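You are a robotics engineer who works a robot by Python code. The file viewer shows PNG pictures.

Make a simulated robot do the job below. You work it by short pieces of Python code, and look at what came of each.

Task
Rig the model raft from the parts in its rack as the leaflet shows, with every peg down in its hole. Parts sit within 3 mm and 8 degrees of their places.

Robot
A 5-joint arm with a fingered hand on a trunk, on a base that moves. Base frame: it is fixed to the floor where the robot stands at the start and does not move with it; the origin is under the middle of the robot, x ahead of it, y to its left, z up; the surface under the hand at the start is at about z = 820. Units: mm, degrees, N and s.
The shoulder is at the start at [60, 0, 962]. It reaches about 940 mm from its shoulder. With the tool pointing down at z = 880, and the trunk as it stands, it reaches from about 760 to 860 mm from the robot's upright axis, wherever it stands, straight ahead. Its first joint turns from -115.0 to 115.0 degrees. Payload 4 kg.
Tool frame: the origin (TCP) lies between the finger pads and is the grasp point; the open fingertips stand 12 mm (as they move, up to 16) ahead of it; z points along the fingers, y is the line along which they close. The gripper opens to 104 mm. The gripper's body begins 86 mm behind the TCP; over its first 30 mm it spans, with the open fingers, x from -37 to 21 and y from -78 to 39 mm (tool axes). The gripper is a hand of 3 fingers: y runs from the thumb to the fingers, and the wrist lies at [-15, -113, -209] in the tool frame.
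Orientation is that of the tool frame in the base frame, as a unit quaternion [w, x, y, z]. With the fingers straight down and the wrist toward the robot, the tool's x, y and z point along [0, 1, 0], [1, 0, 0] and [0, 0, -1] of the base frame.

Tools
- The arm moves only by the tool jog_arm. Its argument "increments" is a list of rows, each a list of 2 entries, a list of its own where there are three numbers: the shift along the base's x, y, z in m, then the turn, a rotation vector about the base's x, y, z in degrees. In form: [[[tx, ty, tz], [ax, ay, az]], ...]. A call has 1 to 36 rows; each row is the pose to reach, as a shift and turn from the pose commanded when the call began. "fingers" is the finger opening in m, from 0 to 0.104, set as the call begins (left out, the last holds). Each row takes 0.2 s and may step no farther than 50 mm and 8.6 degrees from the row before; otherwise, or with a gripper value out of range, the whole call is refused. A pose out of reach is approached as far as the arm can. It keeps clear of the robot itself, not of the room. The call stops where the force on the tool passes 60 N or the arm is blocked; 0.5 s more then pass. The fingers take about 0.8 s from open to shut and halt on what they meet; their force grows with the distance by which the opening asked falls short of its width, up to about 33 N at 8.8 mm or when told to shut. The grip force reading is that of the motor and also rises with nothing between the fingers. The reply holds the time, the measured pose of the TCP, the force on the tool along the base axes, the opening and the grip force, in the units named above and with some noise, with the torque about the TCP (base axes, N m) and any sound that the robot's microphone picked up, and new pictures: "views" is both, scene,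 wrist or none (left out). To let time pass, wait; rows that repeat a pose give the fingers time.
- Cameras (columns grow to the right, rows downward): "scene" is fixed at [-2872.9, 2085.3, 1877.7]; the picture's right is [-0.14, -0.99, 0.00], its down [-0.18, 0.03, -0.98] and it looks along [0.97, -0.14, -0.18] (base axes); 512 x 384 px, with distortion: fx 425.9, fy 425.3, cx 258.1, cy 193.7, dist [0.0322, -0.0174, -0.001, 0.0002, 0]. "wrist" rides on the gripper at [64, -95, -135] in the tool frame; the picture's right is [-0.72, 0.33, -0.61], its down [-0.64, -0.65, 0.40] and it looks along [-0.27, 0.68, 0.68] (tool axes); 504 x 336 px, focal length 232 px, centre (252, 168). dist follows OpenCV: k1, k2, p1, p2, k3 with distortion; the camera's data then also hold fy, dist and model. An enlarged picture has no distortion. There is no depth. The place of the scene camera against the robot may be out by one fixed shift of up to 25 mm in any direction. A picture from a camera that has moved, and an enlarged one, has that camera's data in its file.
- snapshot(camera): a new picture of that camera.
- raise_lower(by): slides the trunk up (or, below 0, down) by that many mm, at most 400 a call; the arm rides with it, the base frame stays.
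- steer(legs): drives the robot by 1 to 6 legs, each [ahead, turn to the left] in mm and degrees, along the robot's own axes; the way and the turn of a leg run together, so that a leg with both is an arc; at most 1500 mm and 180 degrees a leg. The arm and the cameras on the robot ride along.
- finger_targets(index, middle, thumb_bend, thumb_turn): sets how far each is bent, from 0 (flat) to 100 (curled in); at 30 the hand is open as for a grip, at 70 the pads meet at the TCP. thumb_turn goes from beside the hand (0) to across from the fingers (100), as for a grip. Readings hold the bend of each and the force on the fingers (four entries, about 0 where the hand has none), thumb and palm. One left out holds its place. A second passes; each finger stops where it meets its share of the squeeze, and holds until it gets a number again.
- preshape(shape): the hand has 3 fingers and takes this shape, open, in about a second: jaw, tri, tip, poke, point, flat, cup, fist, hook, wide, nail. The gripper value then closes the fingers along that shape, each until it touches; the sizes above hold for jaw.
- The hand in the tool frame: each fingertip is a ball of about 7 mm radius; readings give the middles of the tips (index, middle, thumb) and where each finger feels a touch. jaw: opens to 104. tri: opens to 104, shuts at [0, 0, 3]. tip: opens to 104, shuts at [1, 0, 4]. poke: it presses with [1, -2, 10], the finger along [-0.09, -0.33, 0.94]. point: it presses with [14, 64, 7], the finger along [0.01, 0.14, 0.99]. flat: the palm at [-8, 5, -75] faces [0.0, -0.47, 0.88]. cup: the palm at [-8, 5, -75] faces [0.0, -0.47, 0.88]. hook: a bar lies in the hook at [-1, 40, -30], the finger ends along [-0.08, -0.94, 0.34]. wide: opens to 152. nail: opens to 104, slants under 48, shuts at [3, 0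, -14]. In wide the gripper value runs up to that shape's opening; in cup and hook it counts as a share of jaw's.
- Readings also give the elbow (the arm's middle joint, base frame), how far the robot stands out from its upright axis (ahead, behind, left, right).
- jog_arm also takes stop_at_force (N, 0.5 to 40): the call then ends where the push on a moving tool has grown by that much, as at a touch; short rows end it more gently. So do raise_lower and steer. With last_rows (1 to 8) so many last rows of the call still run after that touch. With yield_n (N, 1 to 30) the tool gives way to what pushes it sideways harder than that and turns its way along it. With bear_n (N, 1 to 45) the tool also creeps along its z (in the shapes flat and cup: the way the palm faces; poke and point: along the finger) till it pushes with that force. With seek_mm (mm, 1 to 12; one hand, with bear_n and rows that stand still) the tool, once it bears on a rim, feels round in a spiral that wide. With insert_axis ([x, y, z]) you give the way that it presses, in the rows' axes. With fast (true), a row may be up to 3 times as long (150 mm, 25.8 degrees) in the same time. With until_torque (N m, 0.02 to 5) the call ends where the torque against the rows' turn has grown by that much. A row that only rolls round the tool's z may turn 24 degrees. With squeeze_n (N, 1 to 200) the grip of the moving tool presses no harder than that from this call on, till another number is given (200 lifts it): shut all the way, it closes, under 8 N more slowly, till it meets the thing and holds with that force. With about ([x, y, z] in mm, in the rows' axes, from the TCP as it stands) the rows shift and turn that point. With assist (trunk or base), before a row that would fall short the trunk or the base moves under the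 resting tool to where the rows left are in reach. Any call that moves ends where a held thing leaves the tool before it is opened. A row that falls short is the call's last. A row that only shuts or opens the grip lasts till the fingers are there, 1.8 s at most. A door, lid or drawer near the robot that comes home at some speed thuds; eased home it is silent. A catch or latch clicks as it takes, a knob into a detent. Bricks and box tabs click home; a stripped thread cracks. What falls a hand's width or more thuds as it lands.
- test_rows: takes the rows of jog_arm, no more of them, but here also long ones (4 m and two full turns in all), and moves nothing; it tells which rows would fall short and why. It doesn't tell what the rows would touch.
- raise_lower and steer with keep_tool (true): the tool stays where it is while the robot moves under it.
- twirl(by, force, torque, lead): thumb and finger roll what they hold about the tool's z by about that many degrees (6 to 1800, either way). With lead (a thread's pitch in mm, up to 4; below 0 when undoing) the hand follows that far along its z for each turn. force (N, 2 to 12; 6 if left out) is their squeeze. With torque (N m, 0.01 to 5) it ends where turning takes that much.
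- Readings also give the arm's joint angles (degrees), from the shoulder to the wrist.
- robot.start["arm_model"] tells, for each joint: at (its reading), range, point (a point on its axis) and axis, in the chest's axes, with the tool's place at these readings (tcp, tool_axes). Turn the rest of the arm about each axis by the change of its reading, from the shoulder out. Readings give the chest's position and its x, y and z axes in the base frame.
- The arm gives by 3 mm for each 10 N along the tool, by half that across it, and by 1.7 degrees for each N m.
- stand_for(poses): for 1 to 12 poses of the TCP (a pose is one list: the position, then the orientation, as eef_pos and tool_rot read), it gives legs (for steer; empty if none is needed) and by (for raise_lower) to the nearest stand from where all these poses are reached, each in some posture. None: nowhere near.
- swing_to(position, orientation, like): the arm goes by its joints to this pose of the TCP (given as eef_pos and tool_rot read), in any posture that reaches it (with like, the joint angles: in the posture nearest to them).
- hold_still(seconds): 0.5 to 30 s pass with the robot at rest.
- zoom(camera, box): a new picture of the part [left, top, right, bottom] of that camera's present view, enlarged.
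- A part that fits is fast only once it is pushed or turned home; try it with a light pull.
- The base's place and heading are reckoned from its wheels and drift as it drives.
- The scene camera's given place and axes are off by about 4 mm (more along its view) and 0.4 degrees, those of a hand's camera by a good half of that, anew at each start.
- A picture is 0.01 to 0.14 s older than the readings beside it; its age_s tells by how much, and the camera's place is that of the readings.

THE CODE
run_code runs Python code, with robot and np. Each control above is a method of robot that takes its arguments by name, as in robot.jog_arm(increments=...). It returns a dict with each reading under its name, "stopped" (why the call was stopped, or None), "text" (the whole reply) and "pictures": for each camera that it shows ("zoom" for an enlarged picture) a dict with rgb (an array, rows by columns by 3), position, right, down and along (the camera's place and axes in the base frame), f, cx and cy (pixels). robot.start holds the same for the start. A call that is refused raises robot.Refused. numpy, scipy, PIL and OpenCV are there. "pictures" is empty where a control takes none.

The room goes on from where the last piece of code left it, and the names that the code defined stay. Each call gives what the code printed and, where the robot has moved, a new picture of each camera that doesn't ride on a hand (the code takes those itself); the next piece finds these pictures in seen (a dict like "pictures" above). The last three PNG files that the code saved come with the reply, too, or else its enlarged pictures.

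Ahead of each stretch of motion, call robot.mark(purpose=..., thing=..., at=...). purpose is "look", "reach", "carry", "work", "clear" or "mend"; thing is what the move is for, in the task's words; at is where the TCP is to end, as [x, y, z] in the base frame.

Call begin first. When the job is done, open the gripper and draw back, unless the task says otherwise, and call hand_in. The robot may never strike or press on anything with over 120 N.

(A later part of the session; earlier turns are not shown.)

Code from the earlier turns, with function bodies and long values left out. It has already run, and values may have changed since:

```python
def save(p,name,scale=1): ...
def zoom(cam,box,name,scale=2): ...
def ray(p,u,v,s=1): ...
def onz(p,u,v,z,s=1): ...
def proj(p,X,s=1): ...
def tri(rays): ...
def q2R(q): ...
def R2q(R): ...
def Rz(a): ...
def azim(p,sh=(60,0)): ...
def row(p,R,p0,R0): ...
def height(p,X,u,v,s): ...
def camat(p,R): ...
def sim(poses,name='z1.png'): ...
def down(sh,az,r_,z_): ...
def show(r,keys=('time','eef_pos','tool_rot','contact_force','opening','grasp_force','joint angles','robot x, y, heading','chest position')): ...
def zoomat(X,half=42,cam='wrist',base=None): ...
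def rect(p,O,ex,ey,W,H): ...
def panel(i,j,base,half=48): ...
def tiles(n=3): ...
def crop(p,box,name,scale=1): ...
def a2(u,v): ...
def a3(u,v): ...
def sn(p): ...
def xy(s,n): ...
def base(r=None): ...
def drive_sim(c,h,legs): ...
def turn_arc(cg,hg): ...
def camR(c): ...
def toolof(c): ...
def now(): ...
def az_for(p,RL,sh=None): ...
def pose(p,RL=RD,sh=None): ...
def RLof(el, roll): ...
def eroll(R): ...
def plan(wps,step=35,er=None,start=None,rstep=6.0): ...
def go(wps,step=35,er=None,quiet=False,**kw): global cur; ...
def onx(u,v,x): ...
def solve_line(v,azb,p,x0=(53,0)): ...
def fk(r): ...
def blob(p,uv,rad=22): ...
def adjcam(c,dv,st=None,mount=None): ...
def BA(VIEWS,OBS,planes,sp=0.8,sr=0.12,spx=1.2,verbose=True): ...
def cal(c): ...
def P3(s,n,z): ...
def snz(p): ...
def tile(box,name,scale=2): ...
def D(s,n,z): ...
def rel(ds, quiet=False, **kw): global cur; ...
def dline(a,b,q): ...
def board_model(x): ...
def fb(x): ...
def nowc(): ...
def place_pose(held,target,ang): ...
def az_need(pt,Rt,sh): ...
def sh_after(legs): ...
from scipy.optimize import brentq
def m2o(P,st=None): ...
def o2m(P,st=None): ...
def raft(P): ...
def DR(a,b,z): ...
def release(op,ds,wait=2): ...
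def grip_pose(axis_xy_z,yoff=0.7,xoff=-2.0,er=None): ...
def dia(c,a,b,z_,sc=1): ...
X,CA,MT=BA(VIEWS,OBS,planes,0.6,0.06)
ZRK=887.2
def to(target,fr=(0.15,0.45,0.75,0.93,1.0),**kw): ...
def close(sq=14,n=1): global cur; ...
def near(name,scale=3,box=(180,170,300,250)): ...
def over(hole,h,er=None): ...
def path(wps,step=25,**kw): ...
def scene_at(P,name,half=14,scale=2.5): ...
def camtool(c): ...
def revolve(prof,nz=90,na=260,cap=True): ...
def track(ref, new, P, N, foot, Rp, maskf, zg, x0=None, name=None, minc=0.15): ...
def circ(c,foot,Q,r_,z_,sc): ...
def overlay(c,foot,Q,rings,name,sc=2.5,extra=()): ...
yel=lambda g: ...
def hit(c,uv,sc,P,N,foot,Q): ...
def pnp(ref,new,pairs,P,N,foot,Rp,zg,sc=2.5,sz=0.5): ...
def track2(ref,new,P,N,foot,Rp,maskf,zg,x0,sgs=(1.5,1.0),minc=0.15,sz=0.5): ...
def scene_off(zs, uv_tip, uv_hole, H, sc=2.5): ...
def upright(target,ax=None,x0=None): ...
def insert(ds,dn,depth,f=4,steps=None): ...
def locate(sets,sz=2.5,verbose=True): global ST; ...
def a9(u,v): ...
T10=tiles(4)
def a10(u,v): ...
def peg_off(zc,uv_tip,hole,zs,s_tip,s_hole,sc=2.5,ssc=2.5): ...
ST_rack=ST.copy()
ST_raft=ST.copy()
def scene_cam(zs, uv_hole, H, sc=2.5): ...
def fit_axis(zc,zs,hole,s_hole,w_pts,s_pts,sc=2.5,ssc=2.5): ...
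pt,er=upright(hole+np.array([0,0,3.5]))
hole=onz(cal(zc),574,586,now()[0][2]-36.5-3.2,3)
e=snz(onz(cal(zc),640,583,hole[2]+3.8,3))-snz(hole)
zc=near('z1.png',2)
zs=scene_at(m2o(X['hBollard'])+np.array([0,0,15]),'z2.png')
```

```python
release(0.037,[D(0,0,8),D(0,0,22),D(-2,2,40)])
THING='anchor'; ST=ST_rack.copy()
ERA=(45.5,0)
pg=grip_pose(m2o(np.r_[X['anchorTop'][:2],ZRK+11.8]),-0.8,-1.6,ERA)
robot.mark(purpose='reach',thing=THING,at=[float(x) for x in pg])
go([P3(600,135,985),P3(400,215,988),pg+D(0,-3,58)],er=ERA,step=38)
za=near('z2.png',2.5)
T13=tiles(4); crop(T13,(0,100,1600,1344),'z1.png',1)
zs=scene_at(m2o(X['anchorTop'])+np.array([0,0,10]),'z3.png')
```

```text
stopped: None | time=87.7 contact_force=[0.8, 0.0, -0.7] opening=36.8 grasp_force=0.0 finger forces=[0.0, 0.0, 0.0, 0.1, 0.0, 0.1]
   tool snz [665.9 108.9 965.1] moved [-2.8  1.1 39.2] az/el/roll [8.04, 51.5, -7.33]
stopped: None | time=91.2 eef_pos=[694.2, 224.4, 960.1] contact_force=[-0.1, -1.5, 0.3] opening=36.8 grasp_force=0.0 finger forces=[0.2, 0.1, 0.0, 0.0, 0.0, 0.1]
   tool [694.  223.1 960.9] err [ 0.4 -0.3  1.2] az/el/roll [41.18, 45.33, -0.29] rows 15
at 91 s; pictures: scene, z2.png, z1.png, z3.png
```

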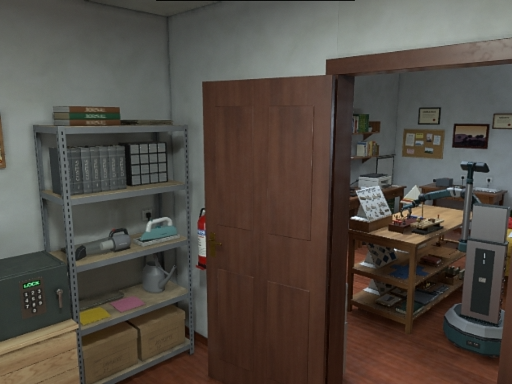

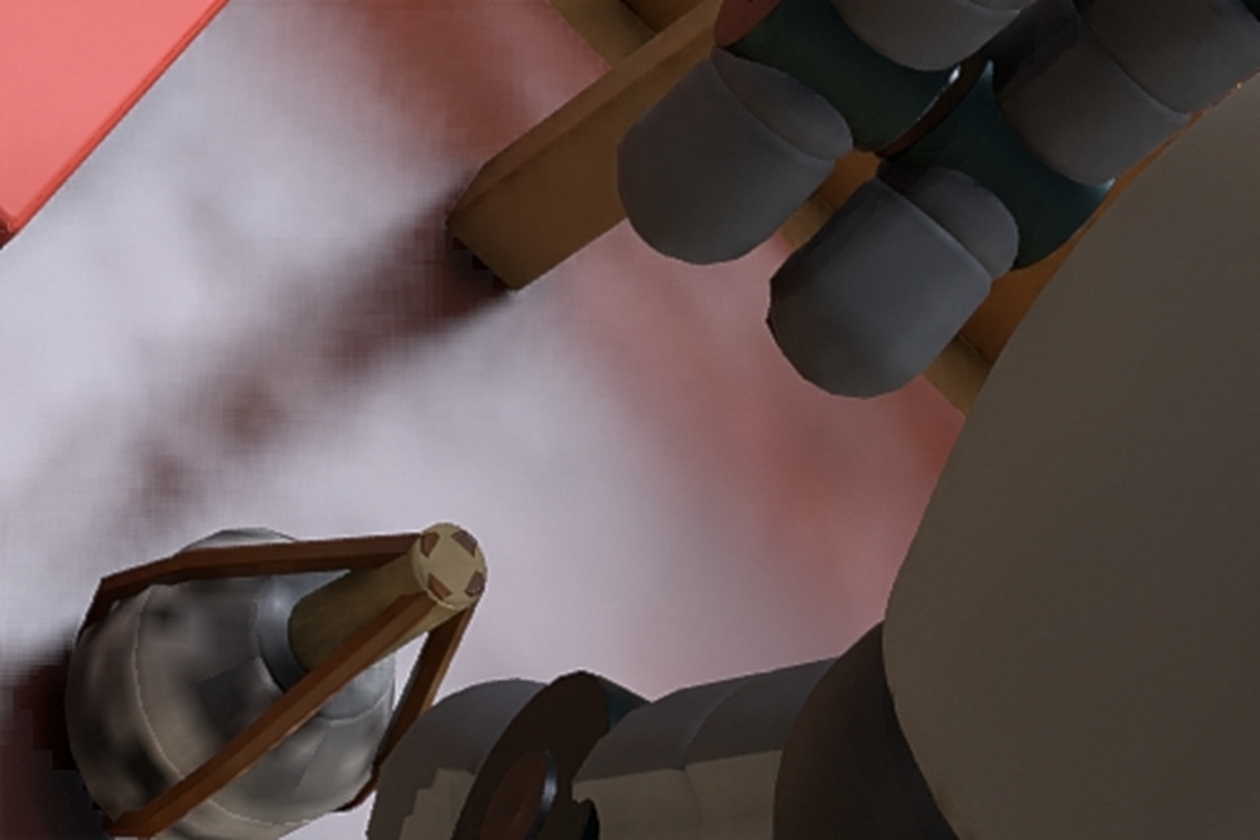

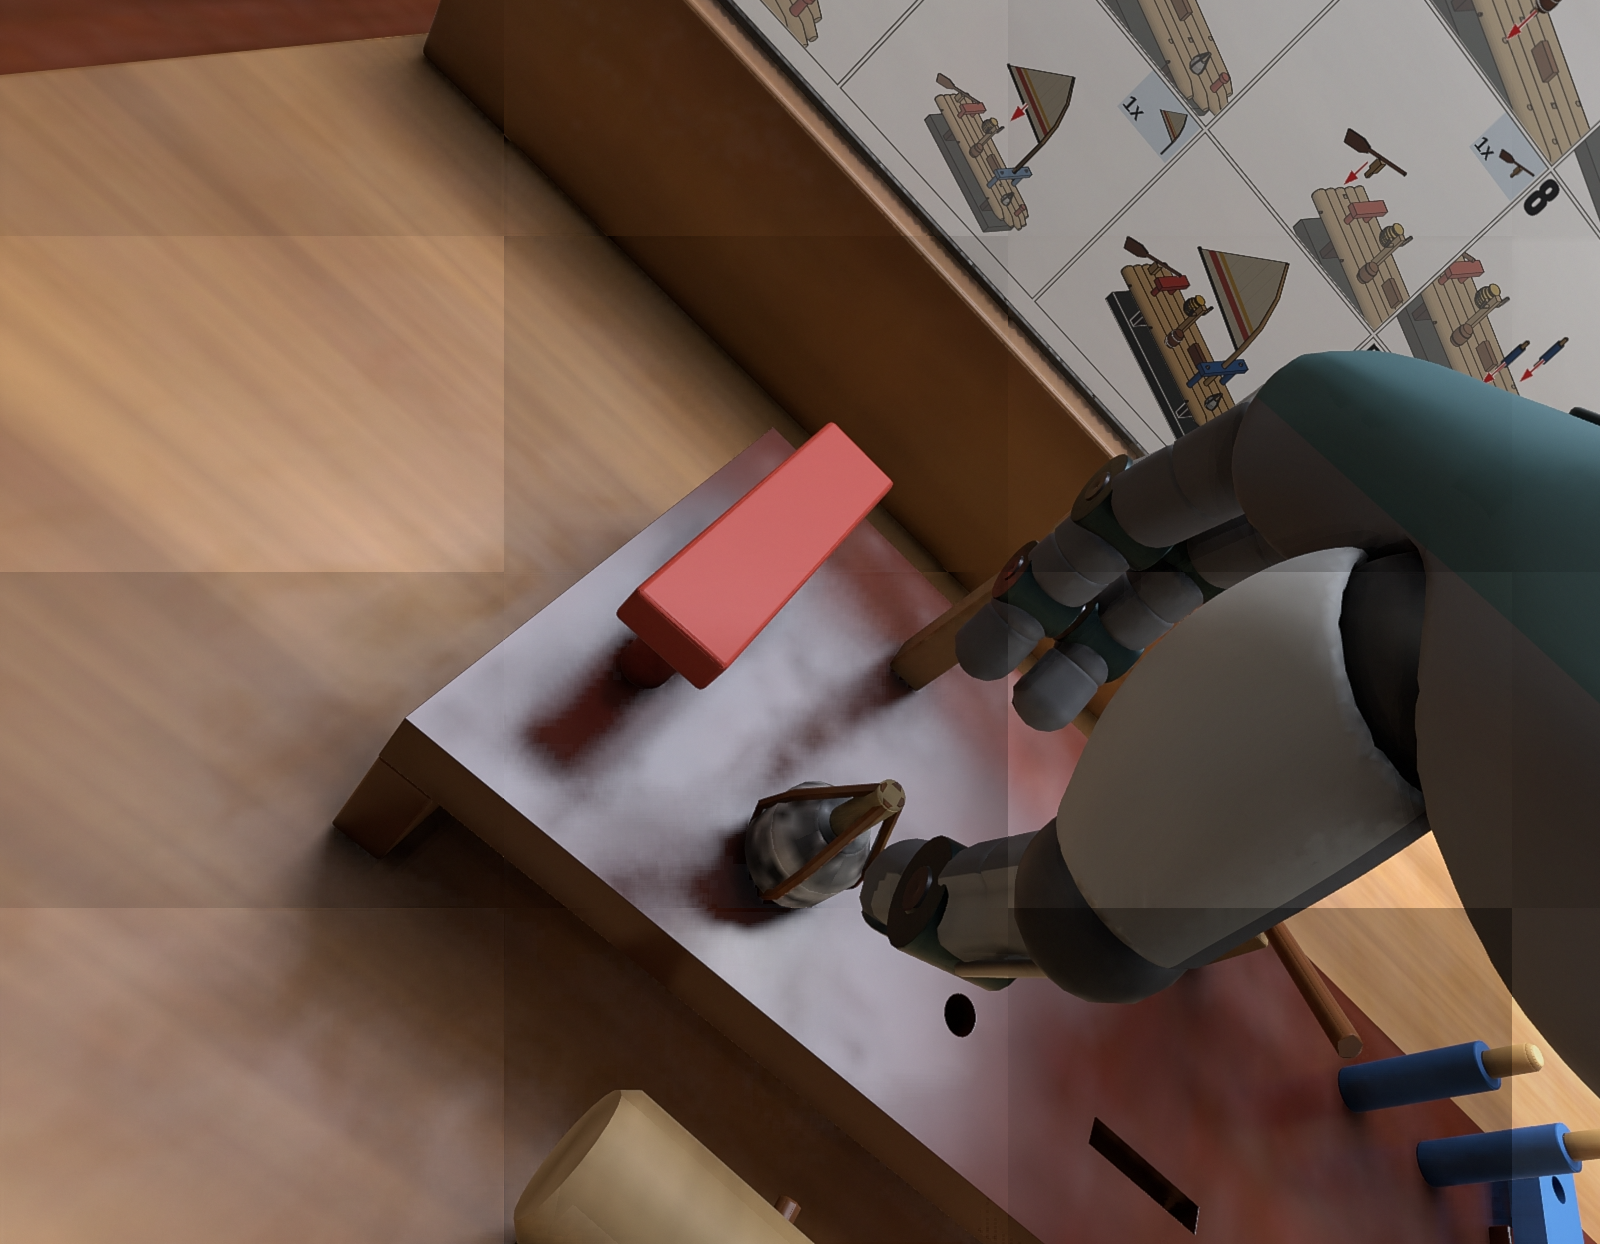

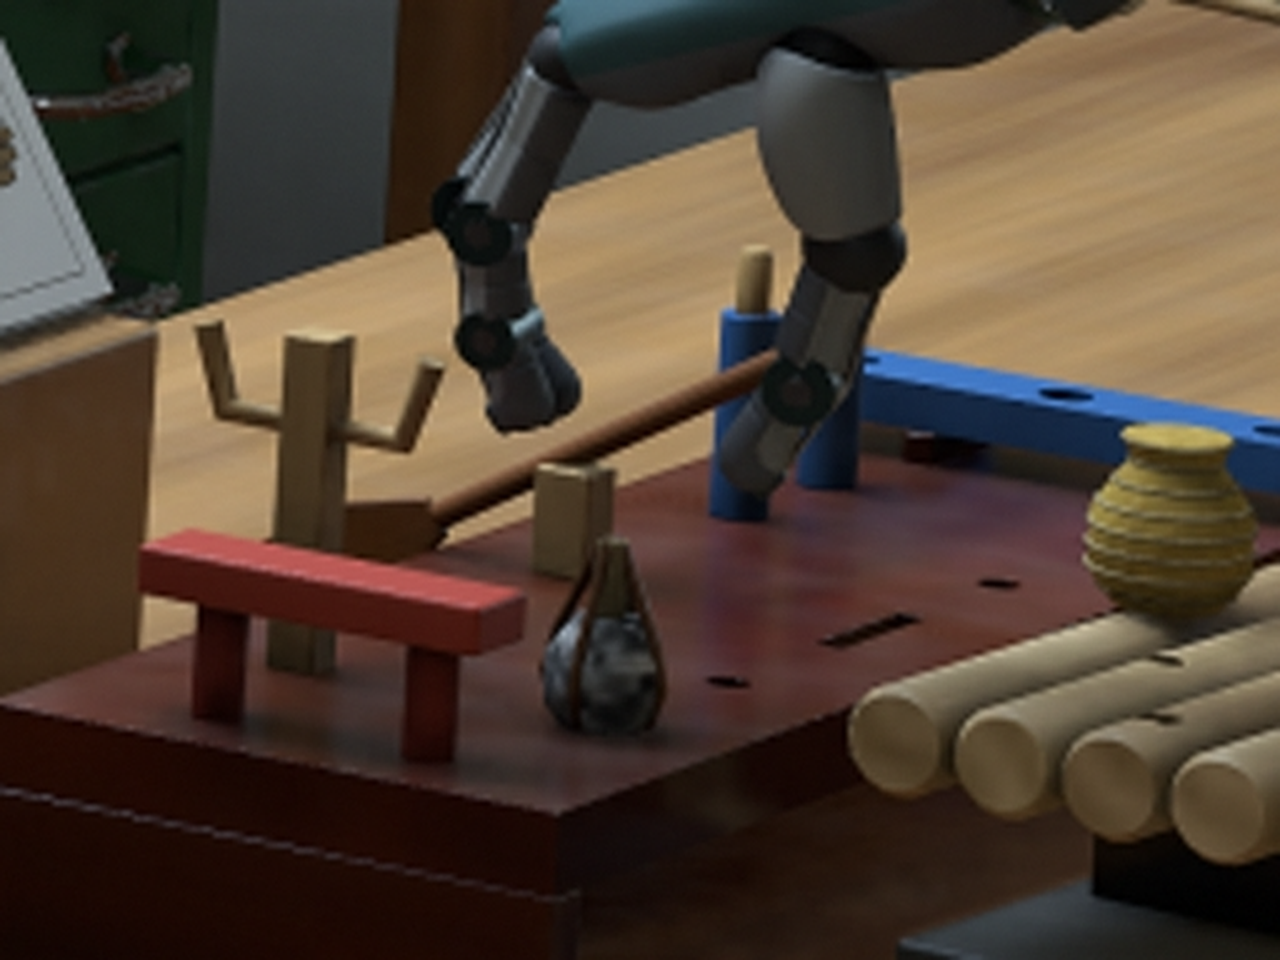

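```python
locate([(T13,{k:a10(*v) for k,v in dict(rs1=(1096,1117),rs4=(1089,1143),rs2=(1198,1210),rs3=(1196,1234),rBasket=(960,1014.5),oarHandle=(1350,1046),rackNL=(406,718),rackFL=(773,429),crossB=(916,690),bench1=(832,422),bench2=(892,482),bench3=(724,665),bench4=(638,589),anchorTop=(891,796)).items()},1)]); ST_rack=ST.copy()
zr_=m2o(X['rs1'])[2]
top=onz(cal(za),449,565,m2o(X['anchorTop'])[2],2.5); print(snz(top),snz(m2o(X['anchorTop'])))
pa,Ra=toolof(za)
pg=grip_pose(np.r_[top[:2],zr_+11.3],-0.8,-1.4,eroll(Ra)[1:])
p,R=now(); d=pg-p
rel([np.r_[d[:2]*a,d[2]*b] for a,b in ((0.1,0.08),(0.3,0.27),(0.5,0.5),(0.8,0.73),(1,0.91),(1,1))],stop_at_force=5)
za=near('z1.png',2.5); pa,Ra=toolof(za)
foot0=Ra.T@(np.r_[top[:2],zr_]-pa); print(foot0)
overlay(za,foot0,Ra.T,[(43.4,3.7),(10.5,12.6)],'z1.png')
zs=scene_at(m2o(X['anchorTop'])+np.array([0,0,10]),'z3.png',14,2)
```

```text
stand [-3.06, -10.62, -0.26, -0.17] {'rs1': [-0.8, 0.6], 'rs4': [0.4, -0.2], 'rs2': [2.1, -2.3], 'rs3': [0.5, 1.3], 'rBasket': [-0.2, -0.5], 'oarHandle': [-0.6, 0.9], 'rackNL': [0.8, -2.1], 'rackFL': [0.4, -1.1], 'crossB': [0.3, -0.6], 'bench1': [-0.8, -0.2], 'bench2': [-0.7, 0.7], 'bench3': [0.6, 1.8], 'bench4': [-1.9, 0.6], 'anchorTop': [0.0, -0.2]}
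[300.2 253.1 930.4] [300.3 253.  930.4]
stopped: None | time=93.9 contact_force=[-0.8, 0.6, 0.9] opening=36.8 grasp_force=0.0 finger forces=[0.0, 0.0, 0.0, 0.1, 0.4, 0.0]
   tool snz [297.9 255.  901.3] moved [ -2.5   5.3 -59.6] az/el/roll [41.58, 45.49, -0.03]
[-2.1 -4.  13.9]
at 94 s; pictures: scene, z1.png, z3.png
```

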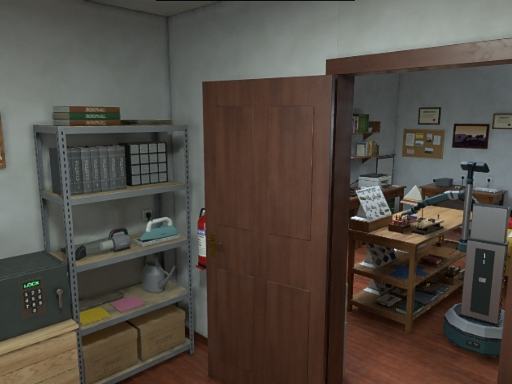

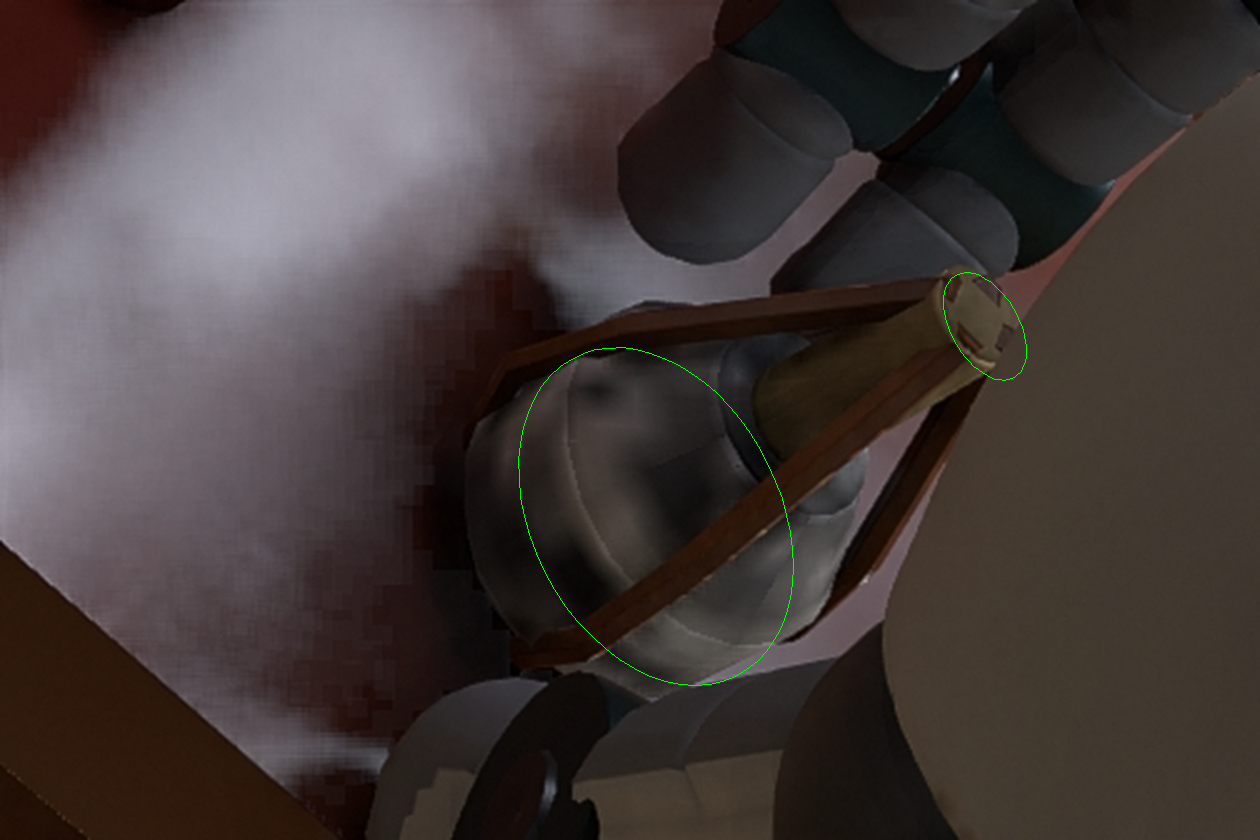

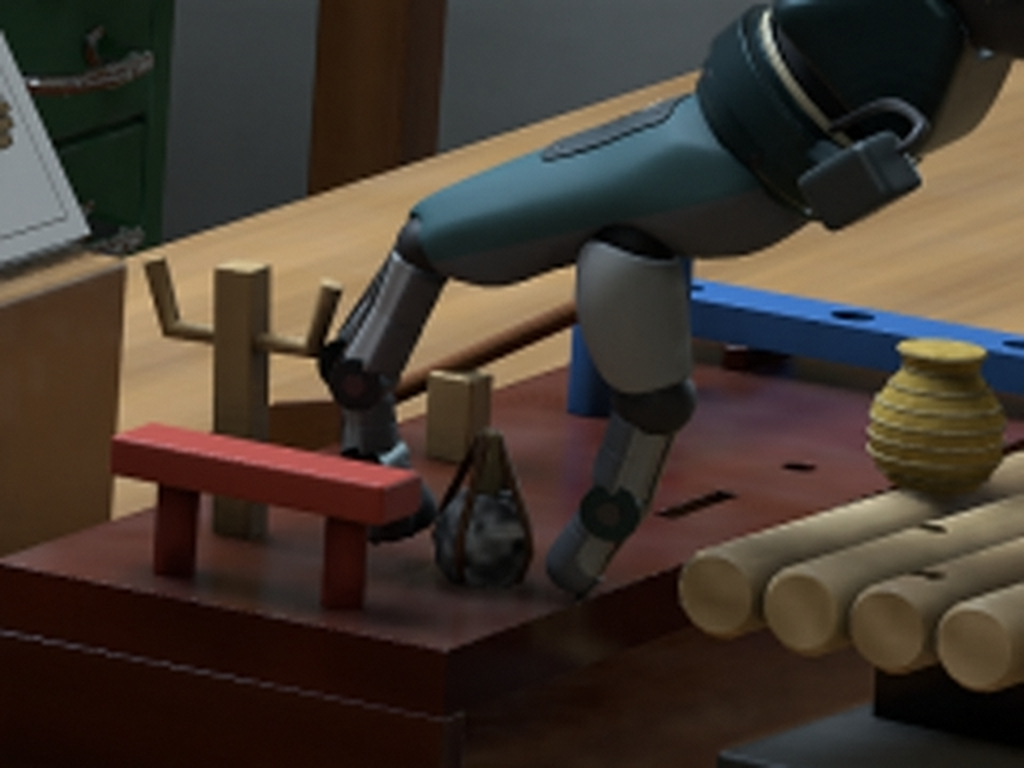

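```python
cen=Ra.T@(onz(cal(za),666,502,zr_+12.5,2.5)-pa); print(cen)
d=Ra@np.array([cen[0]+1.5,cen[1]+1.0,0]); d[2]=1.6
rel([d])
za=near('z1.png',2.5)
cur=robot.finger_targets(index=63.3,middle=63.8,thumb_bend=61); show(cur,('opening','grasp_force','contact_force','bend','finger forces','fingertips','touch'))
zb=near('z2.png',2.5)
```

```text
[-1.2 -3.1  1.4]
stopped: None | time=94.4 contact_force=[-0.5, 0.2, 0.5] opening=36.8 grasp_force=0.1 finger forces=[0.1, 0.0, 0.0, 0.0, 0.0, 0.0]
   tool snz [298.1 252.4 902.8] moved [ 0.2 -2.6  1.5] az/el/roll [41.45, 45.44, -0.05]
stopped: None | opening=21.4 grasp_force=2.4 contact_force=[1.6, 1.1, 1.0] bend=[63.0, 63.0, 61.0, 100.0] finger forces=[2.1, 1.1, 0.0, 0.0, 0.9, 0.1] fingertips=[[7.0, 16.0, 4.0], [-10.0, 15.7, 4.1], [0.9, -21.1, 3.6]] touch=[[4.2, 9.8, 4.2], [-7.0, 11.7, 2.7], [-0.5, -13.3, 2.4]]
at 96 s; pictures: scene, z1.png, z2.png
```

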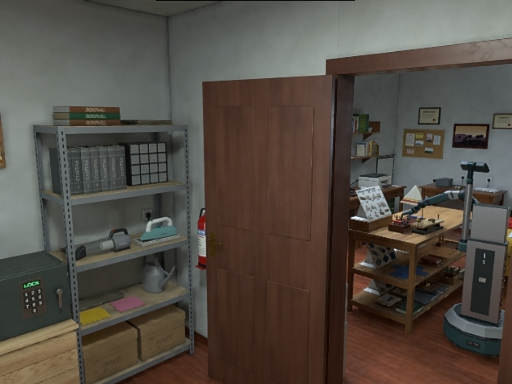

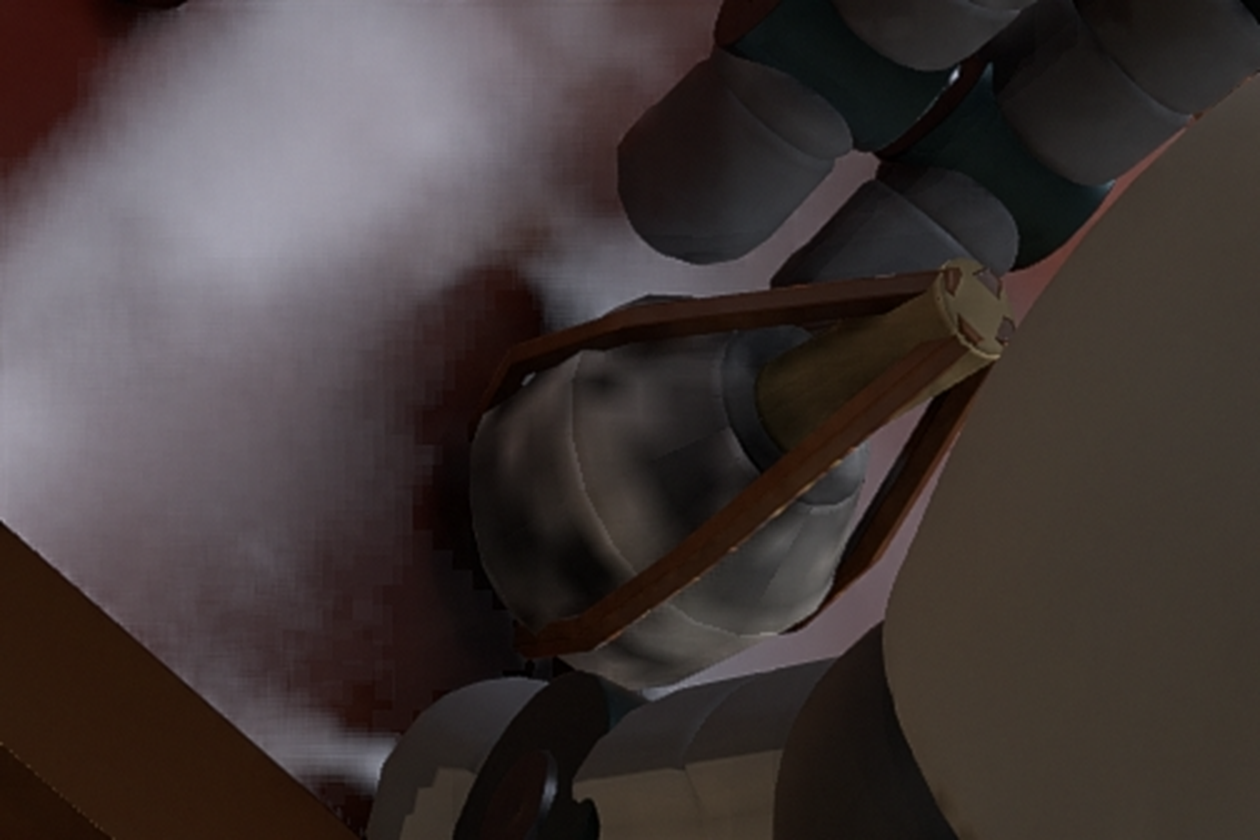

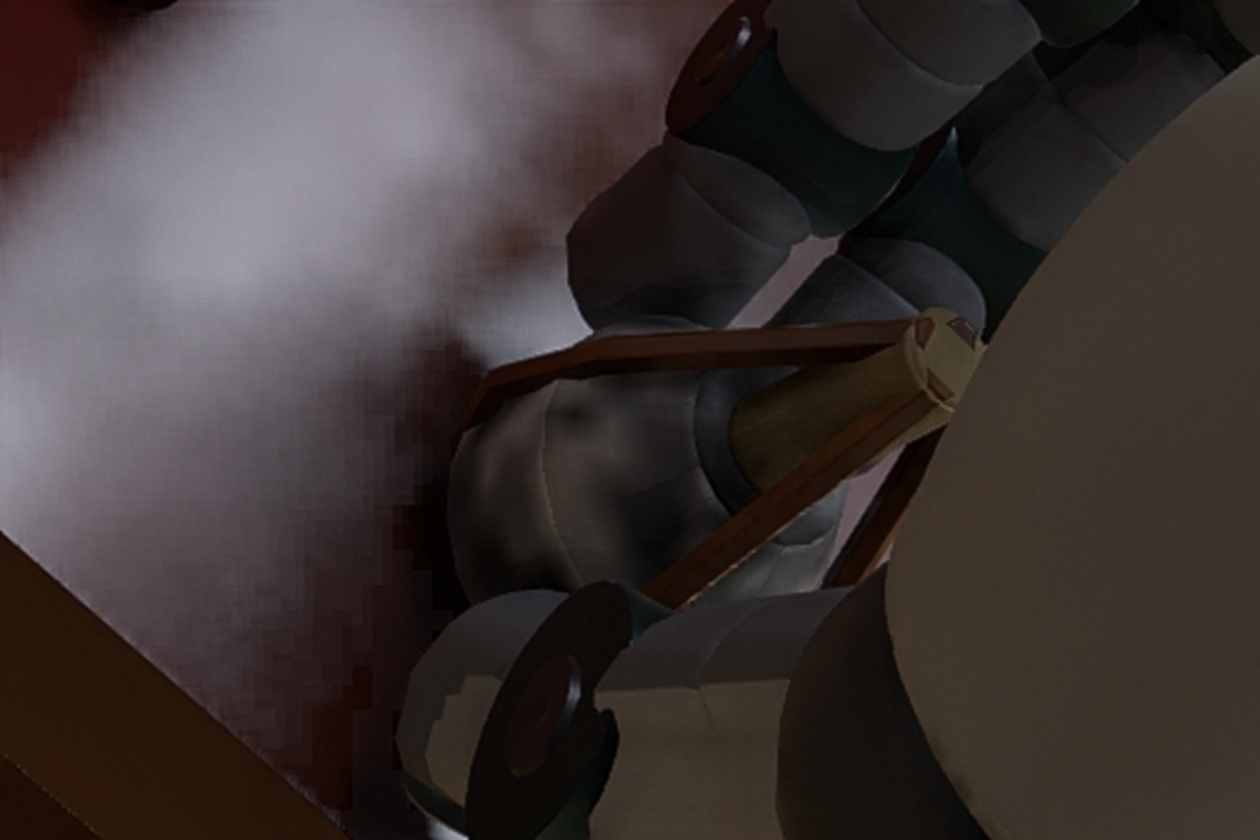

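```python
cur=robot.finger_targets(thumb_bend=63.5); show(cur,('opening','grasp_force','contact_force','bend','finger forces','fingertips','touch'))
zb=near('z1.png',2)
robot.mark(purpose='carry',thing=THING,at=[float(x) for x in m2o(X['hAnchor'],ST_raft)+np.array([0,0,16])])
rel([D(0,0,z_) for z_ in (2,5,9)]); print(cur['fingertips'],cur.get('touch'))
zc=near('z2.png',2)
```

```text
stopped: None | opening=19.8 grasp_force=5.9 contact_force=[-0.5, -0.7, 0.1] bend=[61.0, 61.0, 63.0, 100.0] finger forces=[3.0, 2.1, 0.1, 0.0, 6.0, 0.0] fingertips=[[5.3, 19.1, 3.6], [-12.2, 19.0, 3.7], [0.5, -14.9, 3.5]] touch=[[4.4, 13.8, 3.7], [-9.5, 14.0, 2.9], [-0.7, -9.1, 3.2]]
stopped: None | time=97.8 contact_force=[0.2, -1.0, -1.0] opening=20.0 grasp_force=5.3 finger forces=[3.0, 2.2, 0.1, 0.0, 6.0, 0.0]
   tool snz [300.3 253.  911.1] moved [2.2 2.4 8.8] az/el/roll [41.53, 45.38, -0.05]
[[5.3, 19.1, 3.6], [-12.2, 19.0, 3.7], [0.4, -14.8, 3.1]] [[4.2, 14.1, 3.4], [-8.8, 13.8, 2.4], [-1.0, -9.9, 3.7]]
at 98 s; pictures: scene, z1.png, z2.png
```

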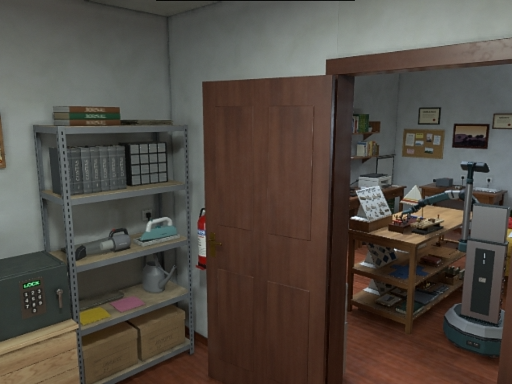

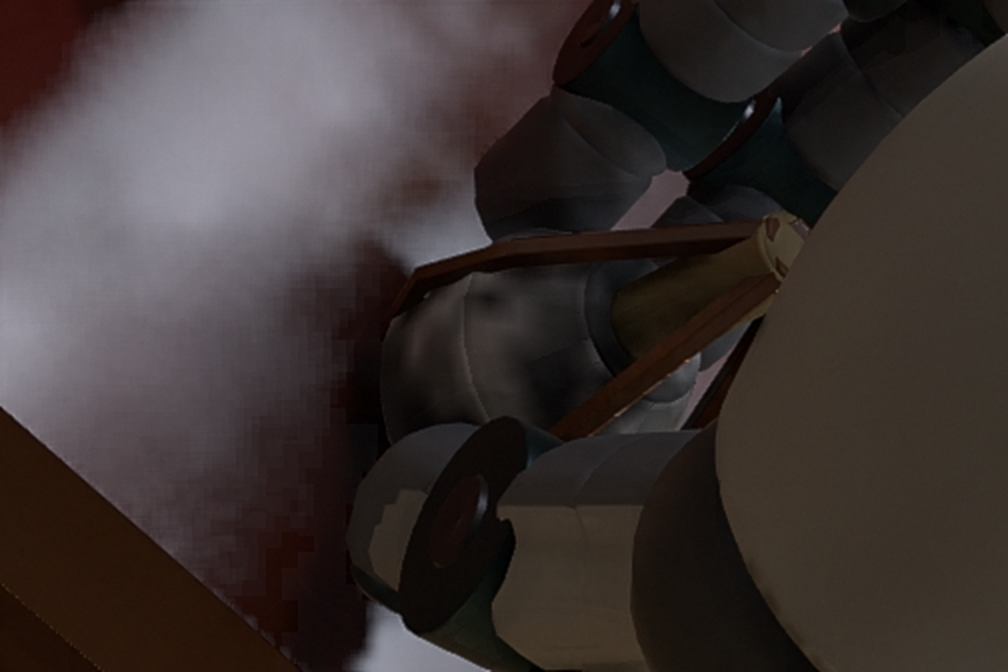

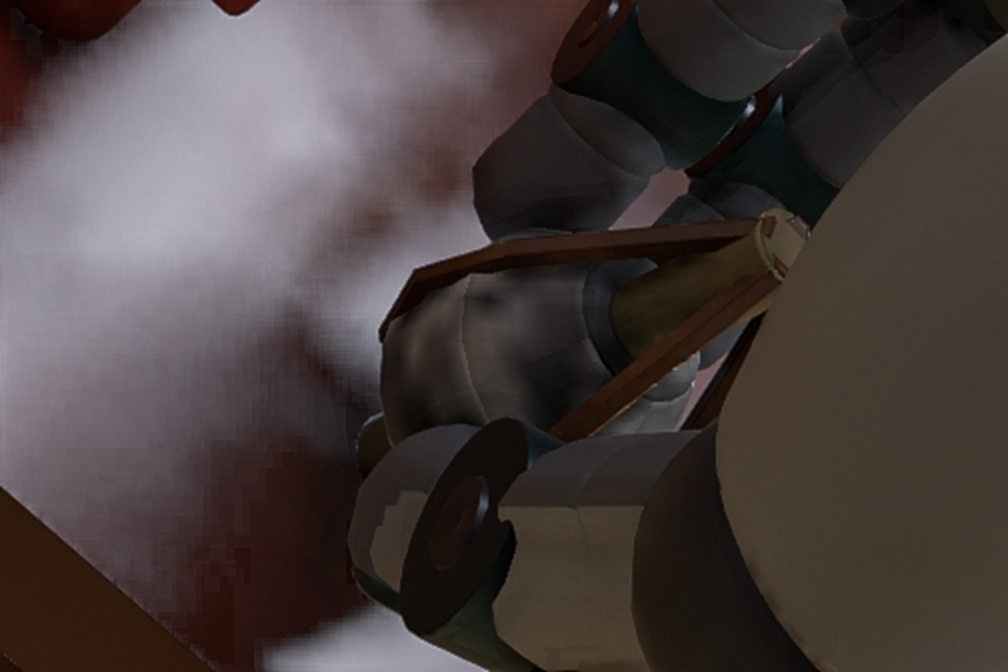

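```python
print('table end',snz(onz(cal(T13),*a10(0,75),826)),snz(onz(cal(T13),*a10(425,35),826)),'box',snz(onz(cal(T13),*a10(424,56),826)))
print('table front',snz(onz(cal(T10),*a10(0,975),826)),snz(onz(cal(T10),*a10(1200,1225),826)))
ST=ST_raft.copy(); ST[3]=0
pG,RG=now(); az,el,ro=eroll(RG); RL=RLof(el,ro)
held=dict(p=RG.T@np.array([0,0,-15.0])+np.array([-1.5,1,0]),ax=RG.T@np.array([0,0,1.]))
azw=az-3.3; Rw=Rz(azw)@RL; pt=m2o(X['hAnchor'])+np.array([0,0,30])-Rw@held['p']
dd=brentq(lambda d:az_for(pt,RL,sh_after([[d,-4]])[0])-azw,0,500); sh,c,h=sh_after([[dd,-4]]); print(dd,sn(sh),sn(c),h)
c0,h0,_=base(); pre=np.r_[c0[:2],0]+Rz(h0-h)@(pt-np.r_[c,0]); pre[2]=995; print(snz(pre))
path([pG+D(0,0,12),pG+D(0,-3,30),pG+D(8,-45,68),pre],step=30)
cur=robot.steer(legs=[[float(dd),-4]]); show(cur); print(cur['finger forces'],snz(now()[0]))
T14=tiles(4); crop(T14,(0,100,1500,1344),'z3.png',1)
```

```text
table end [ 17.4 315.5 826. ] [ 16.8 457.3 826. ] box [ 25.9 447.7 826. ]
table front [352.6   3.7 826. ] [680.8  23.7 826. ]
286.22030671546173 [ 666.  -432.3] [ 606.1 -434.7] -51.42338585343411
[311.5  57.9 995. ]
stopped: None | time=100.7 contact_force=[-0.8, 0.4, 0.7] opening=19.7 grasp_force=6.0 finger forces=[3.2, 2.4, 0.0, 0.0, 5.4, 0.0]
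   tool snz [309.8  56.1 994.9] moved [   9.5 -196.9   83.8] az/el/roll [42.45, 45.07, -0.24]
stopped: None | time=102.5 eef_pos=[754.6, -150.5, 994.6] tool_rot=[0.029, 0.432, 0.899, 0.061] contact_force=[0.1, -0.1, -0.7] opening=19.7 grasp_force=5.7 joint angles=[-90.0, -0.8, 0.0, 115.6, 0.0, 20.4, -0.1] robot x, y, heading=[323.4, -431.3, -51.5] chest position=[326.7, -431.6, 962.2]
[3.2, 2.3, 0.0, 0.1, 5.3, 0.0] [638.1  78.4 995.5]
at 103 s; pictures: scene, z3.png
```

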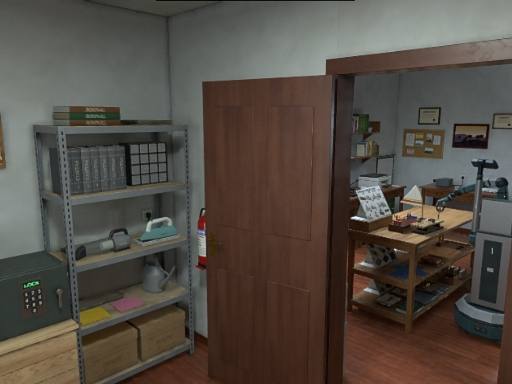

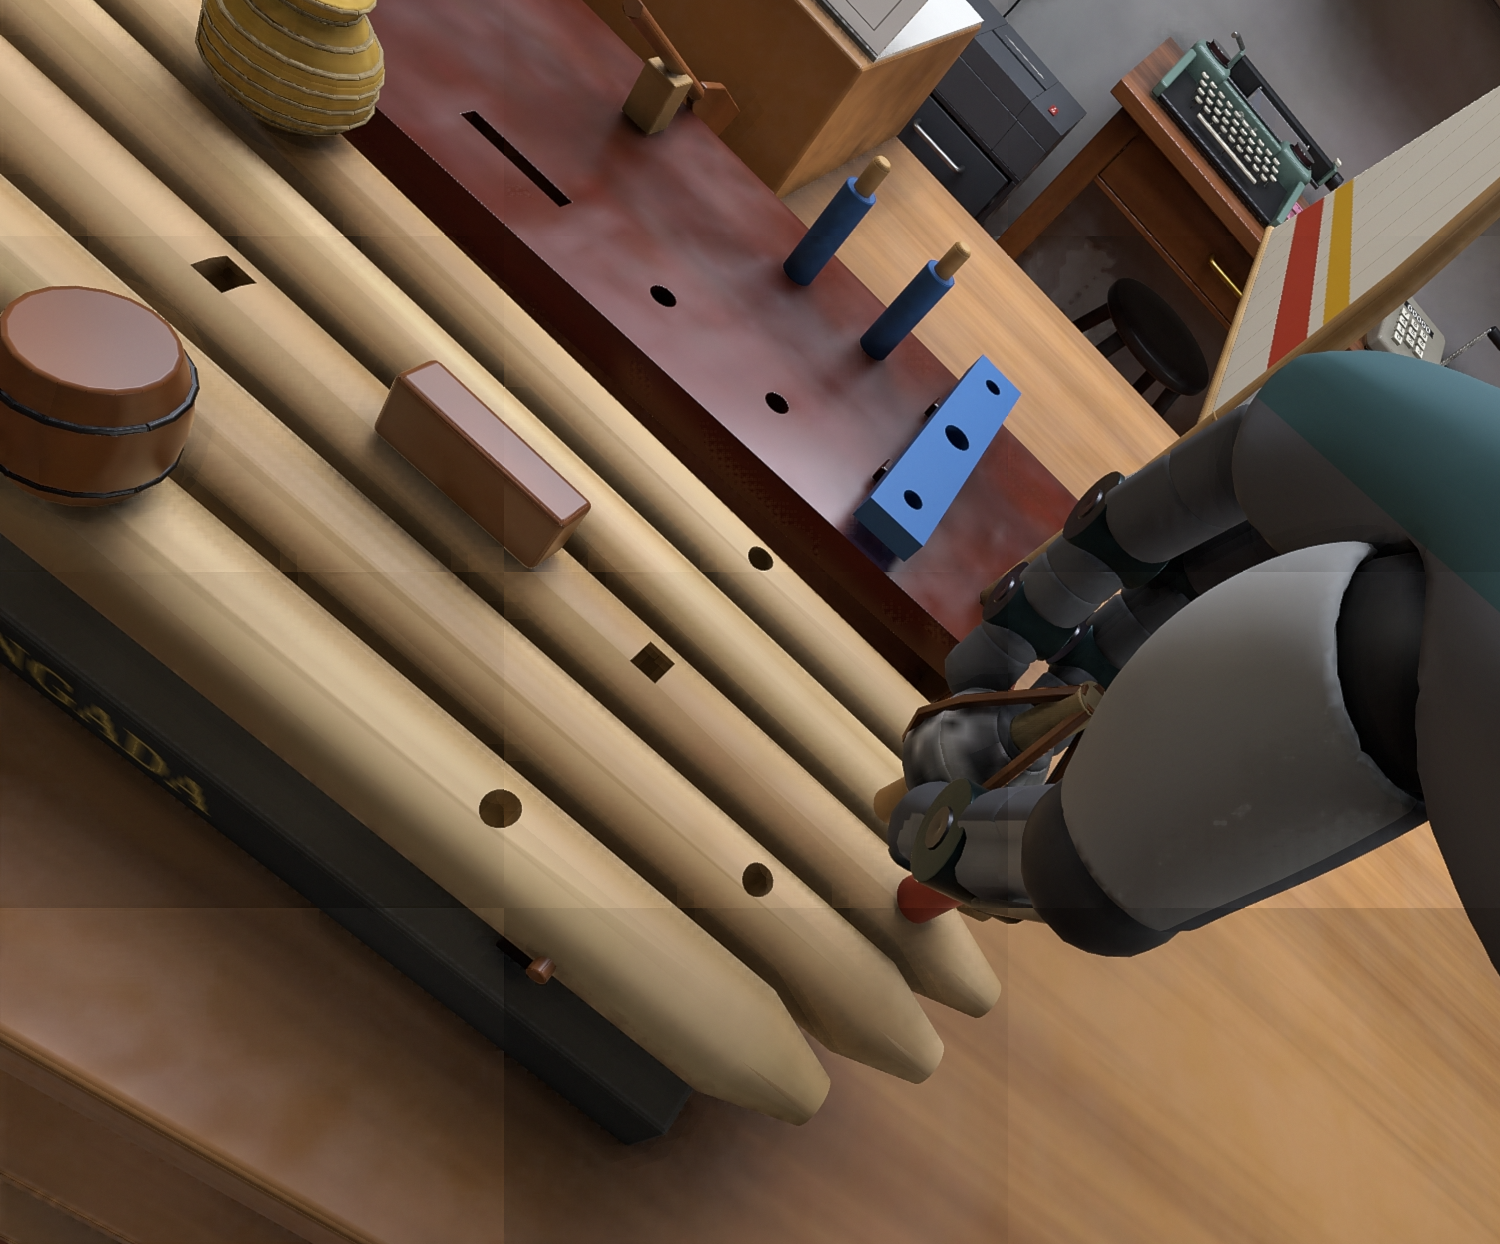

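```python
locate([(T14,{k:a10(*v) for k,v in dict(hPostA=(760.5,558),hMast=(652.5,662),hPostB=(500.5,808),hAnchor=(758,879.5),hCross=(224.5,274)).items()},1)]); ST_raft=ST.copy()
locate([(T14,{k:a10(*v) for k,v in dict(rBarrel=(663,296),rs1=(473,111),rs2=(571,201),rs3=(559,206),rs4=(460,113),blueF=(992.5,387),blueM=(957,437.5),blueN=(913,499.5),postATop=(881,162),postBTop=(961,249)).items()},1)]); ST_rack=ST.copy()
X['rBollard']=o2m(onz(cal(T14),*a10(777,402.5),m2o(X['rs1'])[2])); ST=ST_raft.copy()
pt=over('hAnchor',28); to(pt,fr=(0.15,0.45,0.78,1.0))
zc=near('z1.png',2.5); zs=scene_at(m2o(X['hAnchor'])+np.array([0,0,15]),'z2.png')
```

```text
stand [4.01, -6.96, -0.25, -1.18] {'hPostA': [0.4, 0.8], 'hMast': [-0.1, -0.6], 'hPostB': [0.3, 0.4], 'hAnchor': [-0.3, -0.3], 'hCross': [-0.1, -0.2]}
stand [1.5, -16.95, -0.09, -1.45] {'rBarrel': [-1.1, -0.7], 'rs1': [-0.4, -1.2], 'rs2': [0.9, 1.0], 'rs3': [0.7, 1.0], 'rs4': [-0.8, 0.2], 'blueF': [0.0, 0.1], 'blueM': [-0.1, -0.3], 'blueN': [-0.3, -0.5], 'postATop': [0.3, 0.7], 'postBTop': [1.0, -0.3]}
stopped: None | time=103.7 contact_force=[0.3, 1.1, -0.6] opening=19.7 grasp_force=5.2 finger forces=[3.2, 2.5, 0.0, 0.0, 5.2, 0.1]
   tool snz [636.   78.9 951.6] moved [ -2.1   0.6 -43.9] az/el/roll [38.4, 45.16, -0.27]
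at 104 s; pictures: scene, z1.png, z2.png
```

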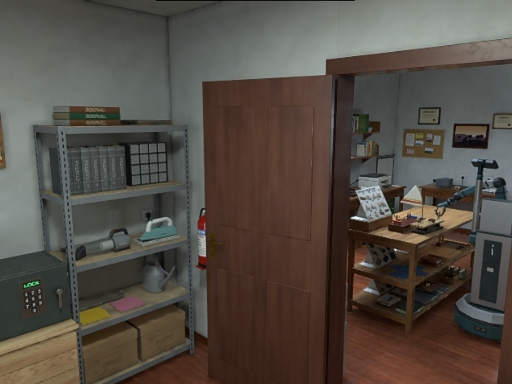

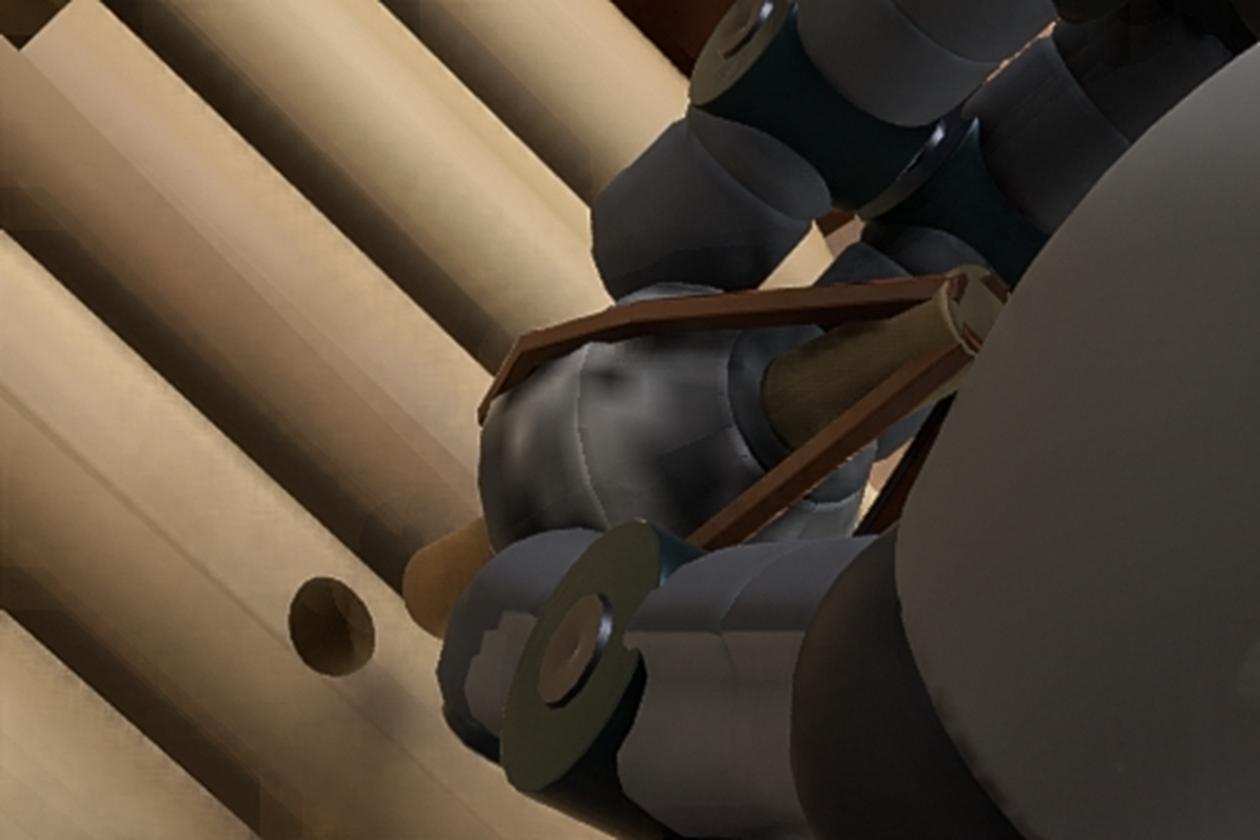

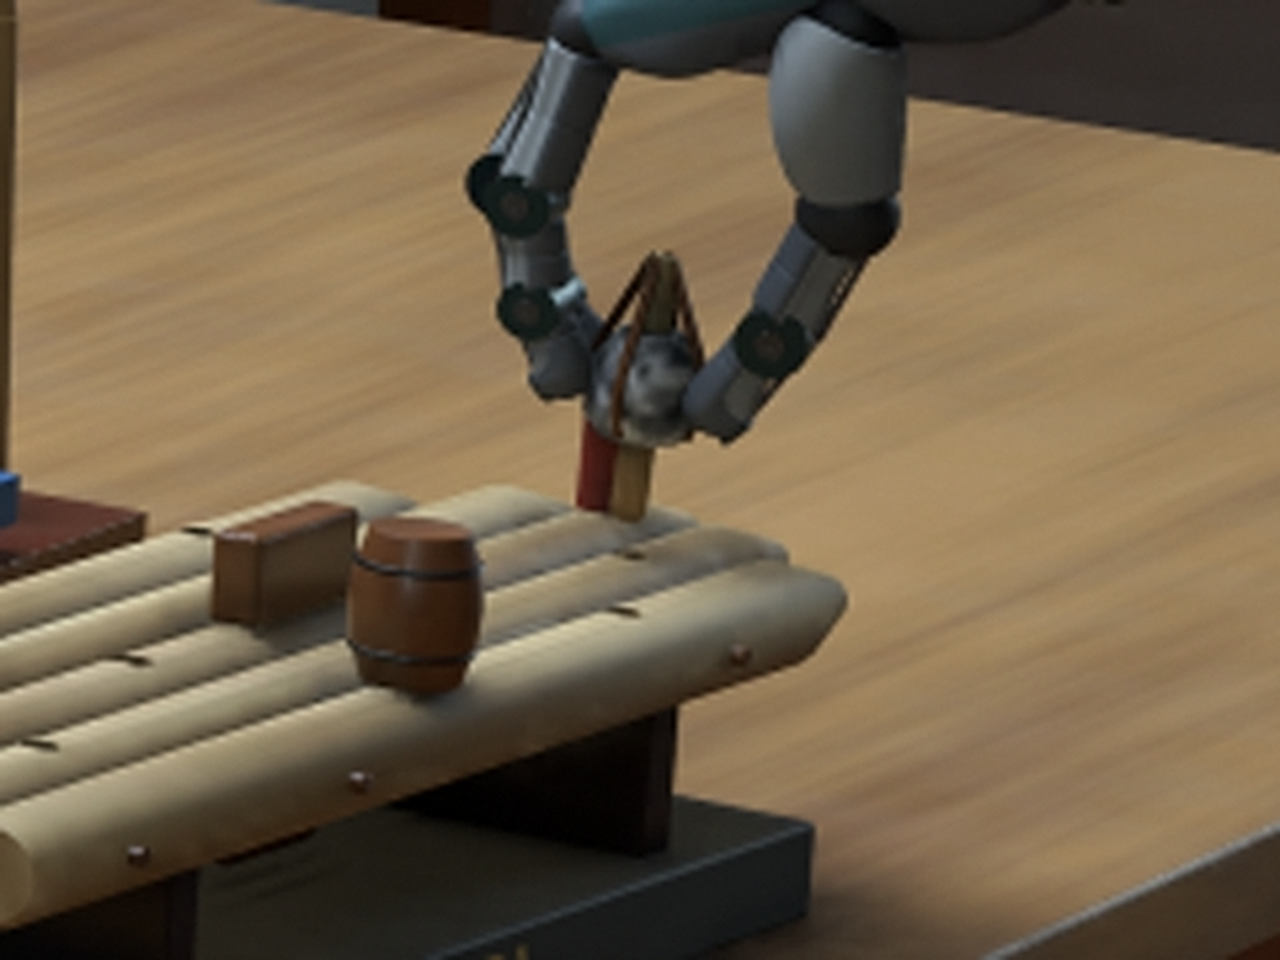

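```python
hole=onz(cal(zc),332,626,m2o(X['hAnchor'])[2],2.5)
held=fit_axis(zc,zs,hole,(628,555),[(1,(441,591)),(62,(982,313))],[(0,(627,517)),(19,(636,443)),(62,(663,254))]); print(held)
pt,er=upright(hole+np.array([0,0,3.5])); print(snz(pt)-snz(now()[0]),er)
go([pt],er=er,step=8)
zc=near('z1.png',3,(192,200,264,248)); zs=scene_at(m2o(X['hAnchor'])+np.array([0,0,15]),'z2.png')
```

```text
tip-hole [3.6 2.6 7.9] lean s,n [ 1.3 -2.4] scale 1.032 res [-0.3  0.2 -0.2  0.5 -0.4  0.2  0.2 -2.2 -0.9  0.6  0.3]
{'p': array([-1.7, -1.2, 35.1]), 'ax': array([-0. ,  0.1, -1. ])}
[-4.3 -1.2 -4.3] (np.float64(47.61425507022698), np.float64(-2.00674294677053))
stopped: None | time=104.4 eef_pos=[751.5, -144.8, 947.7] contact_force=[0.2, -0.7, -0.1] opening=19.7 grasp_force=5.2 finger forces=[3.2, 2.5, 0.0, 0.0, 5.3, 0.1]
   tool [ 750.7 -144.5  948. ] err [-0.1  1.4  0.7] az/el/roll [39.0, 47.61, -2.13] rows 2
at 104 s; pictures: scene, z1.png, z2.png
```

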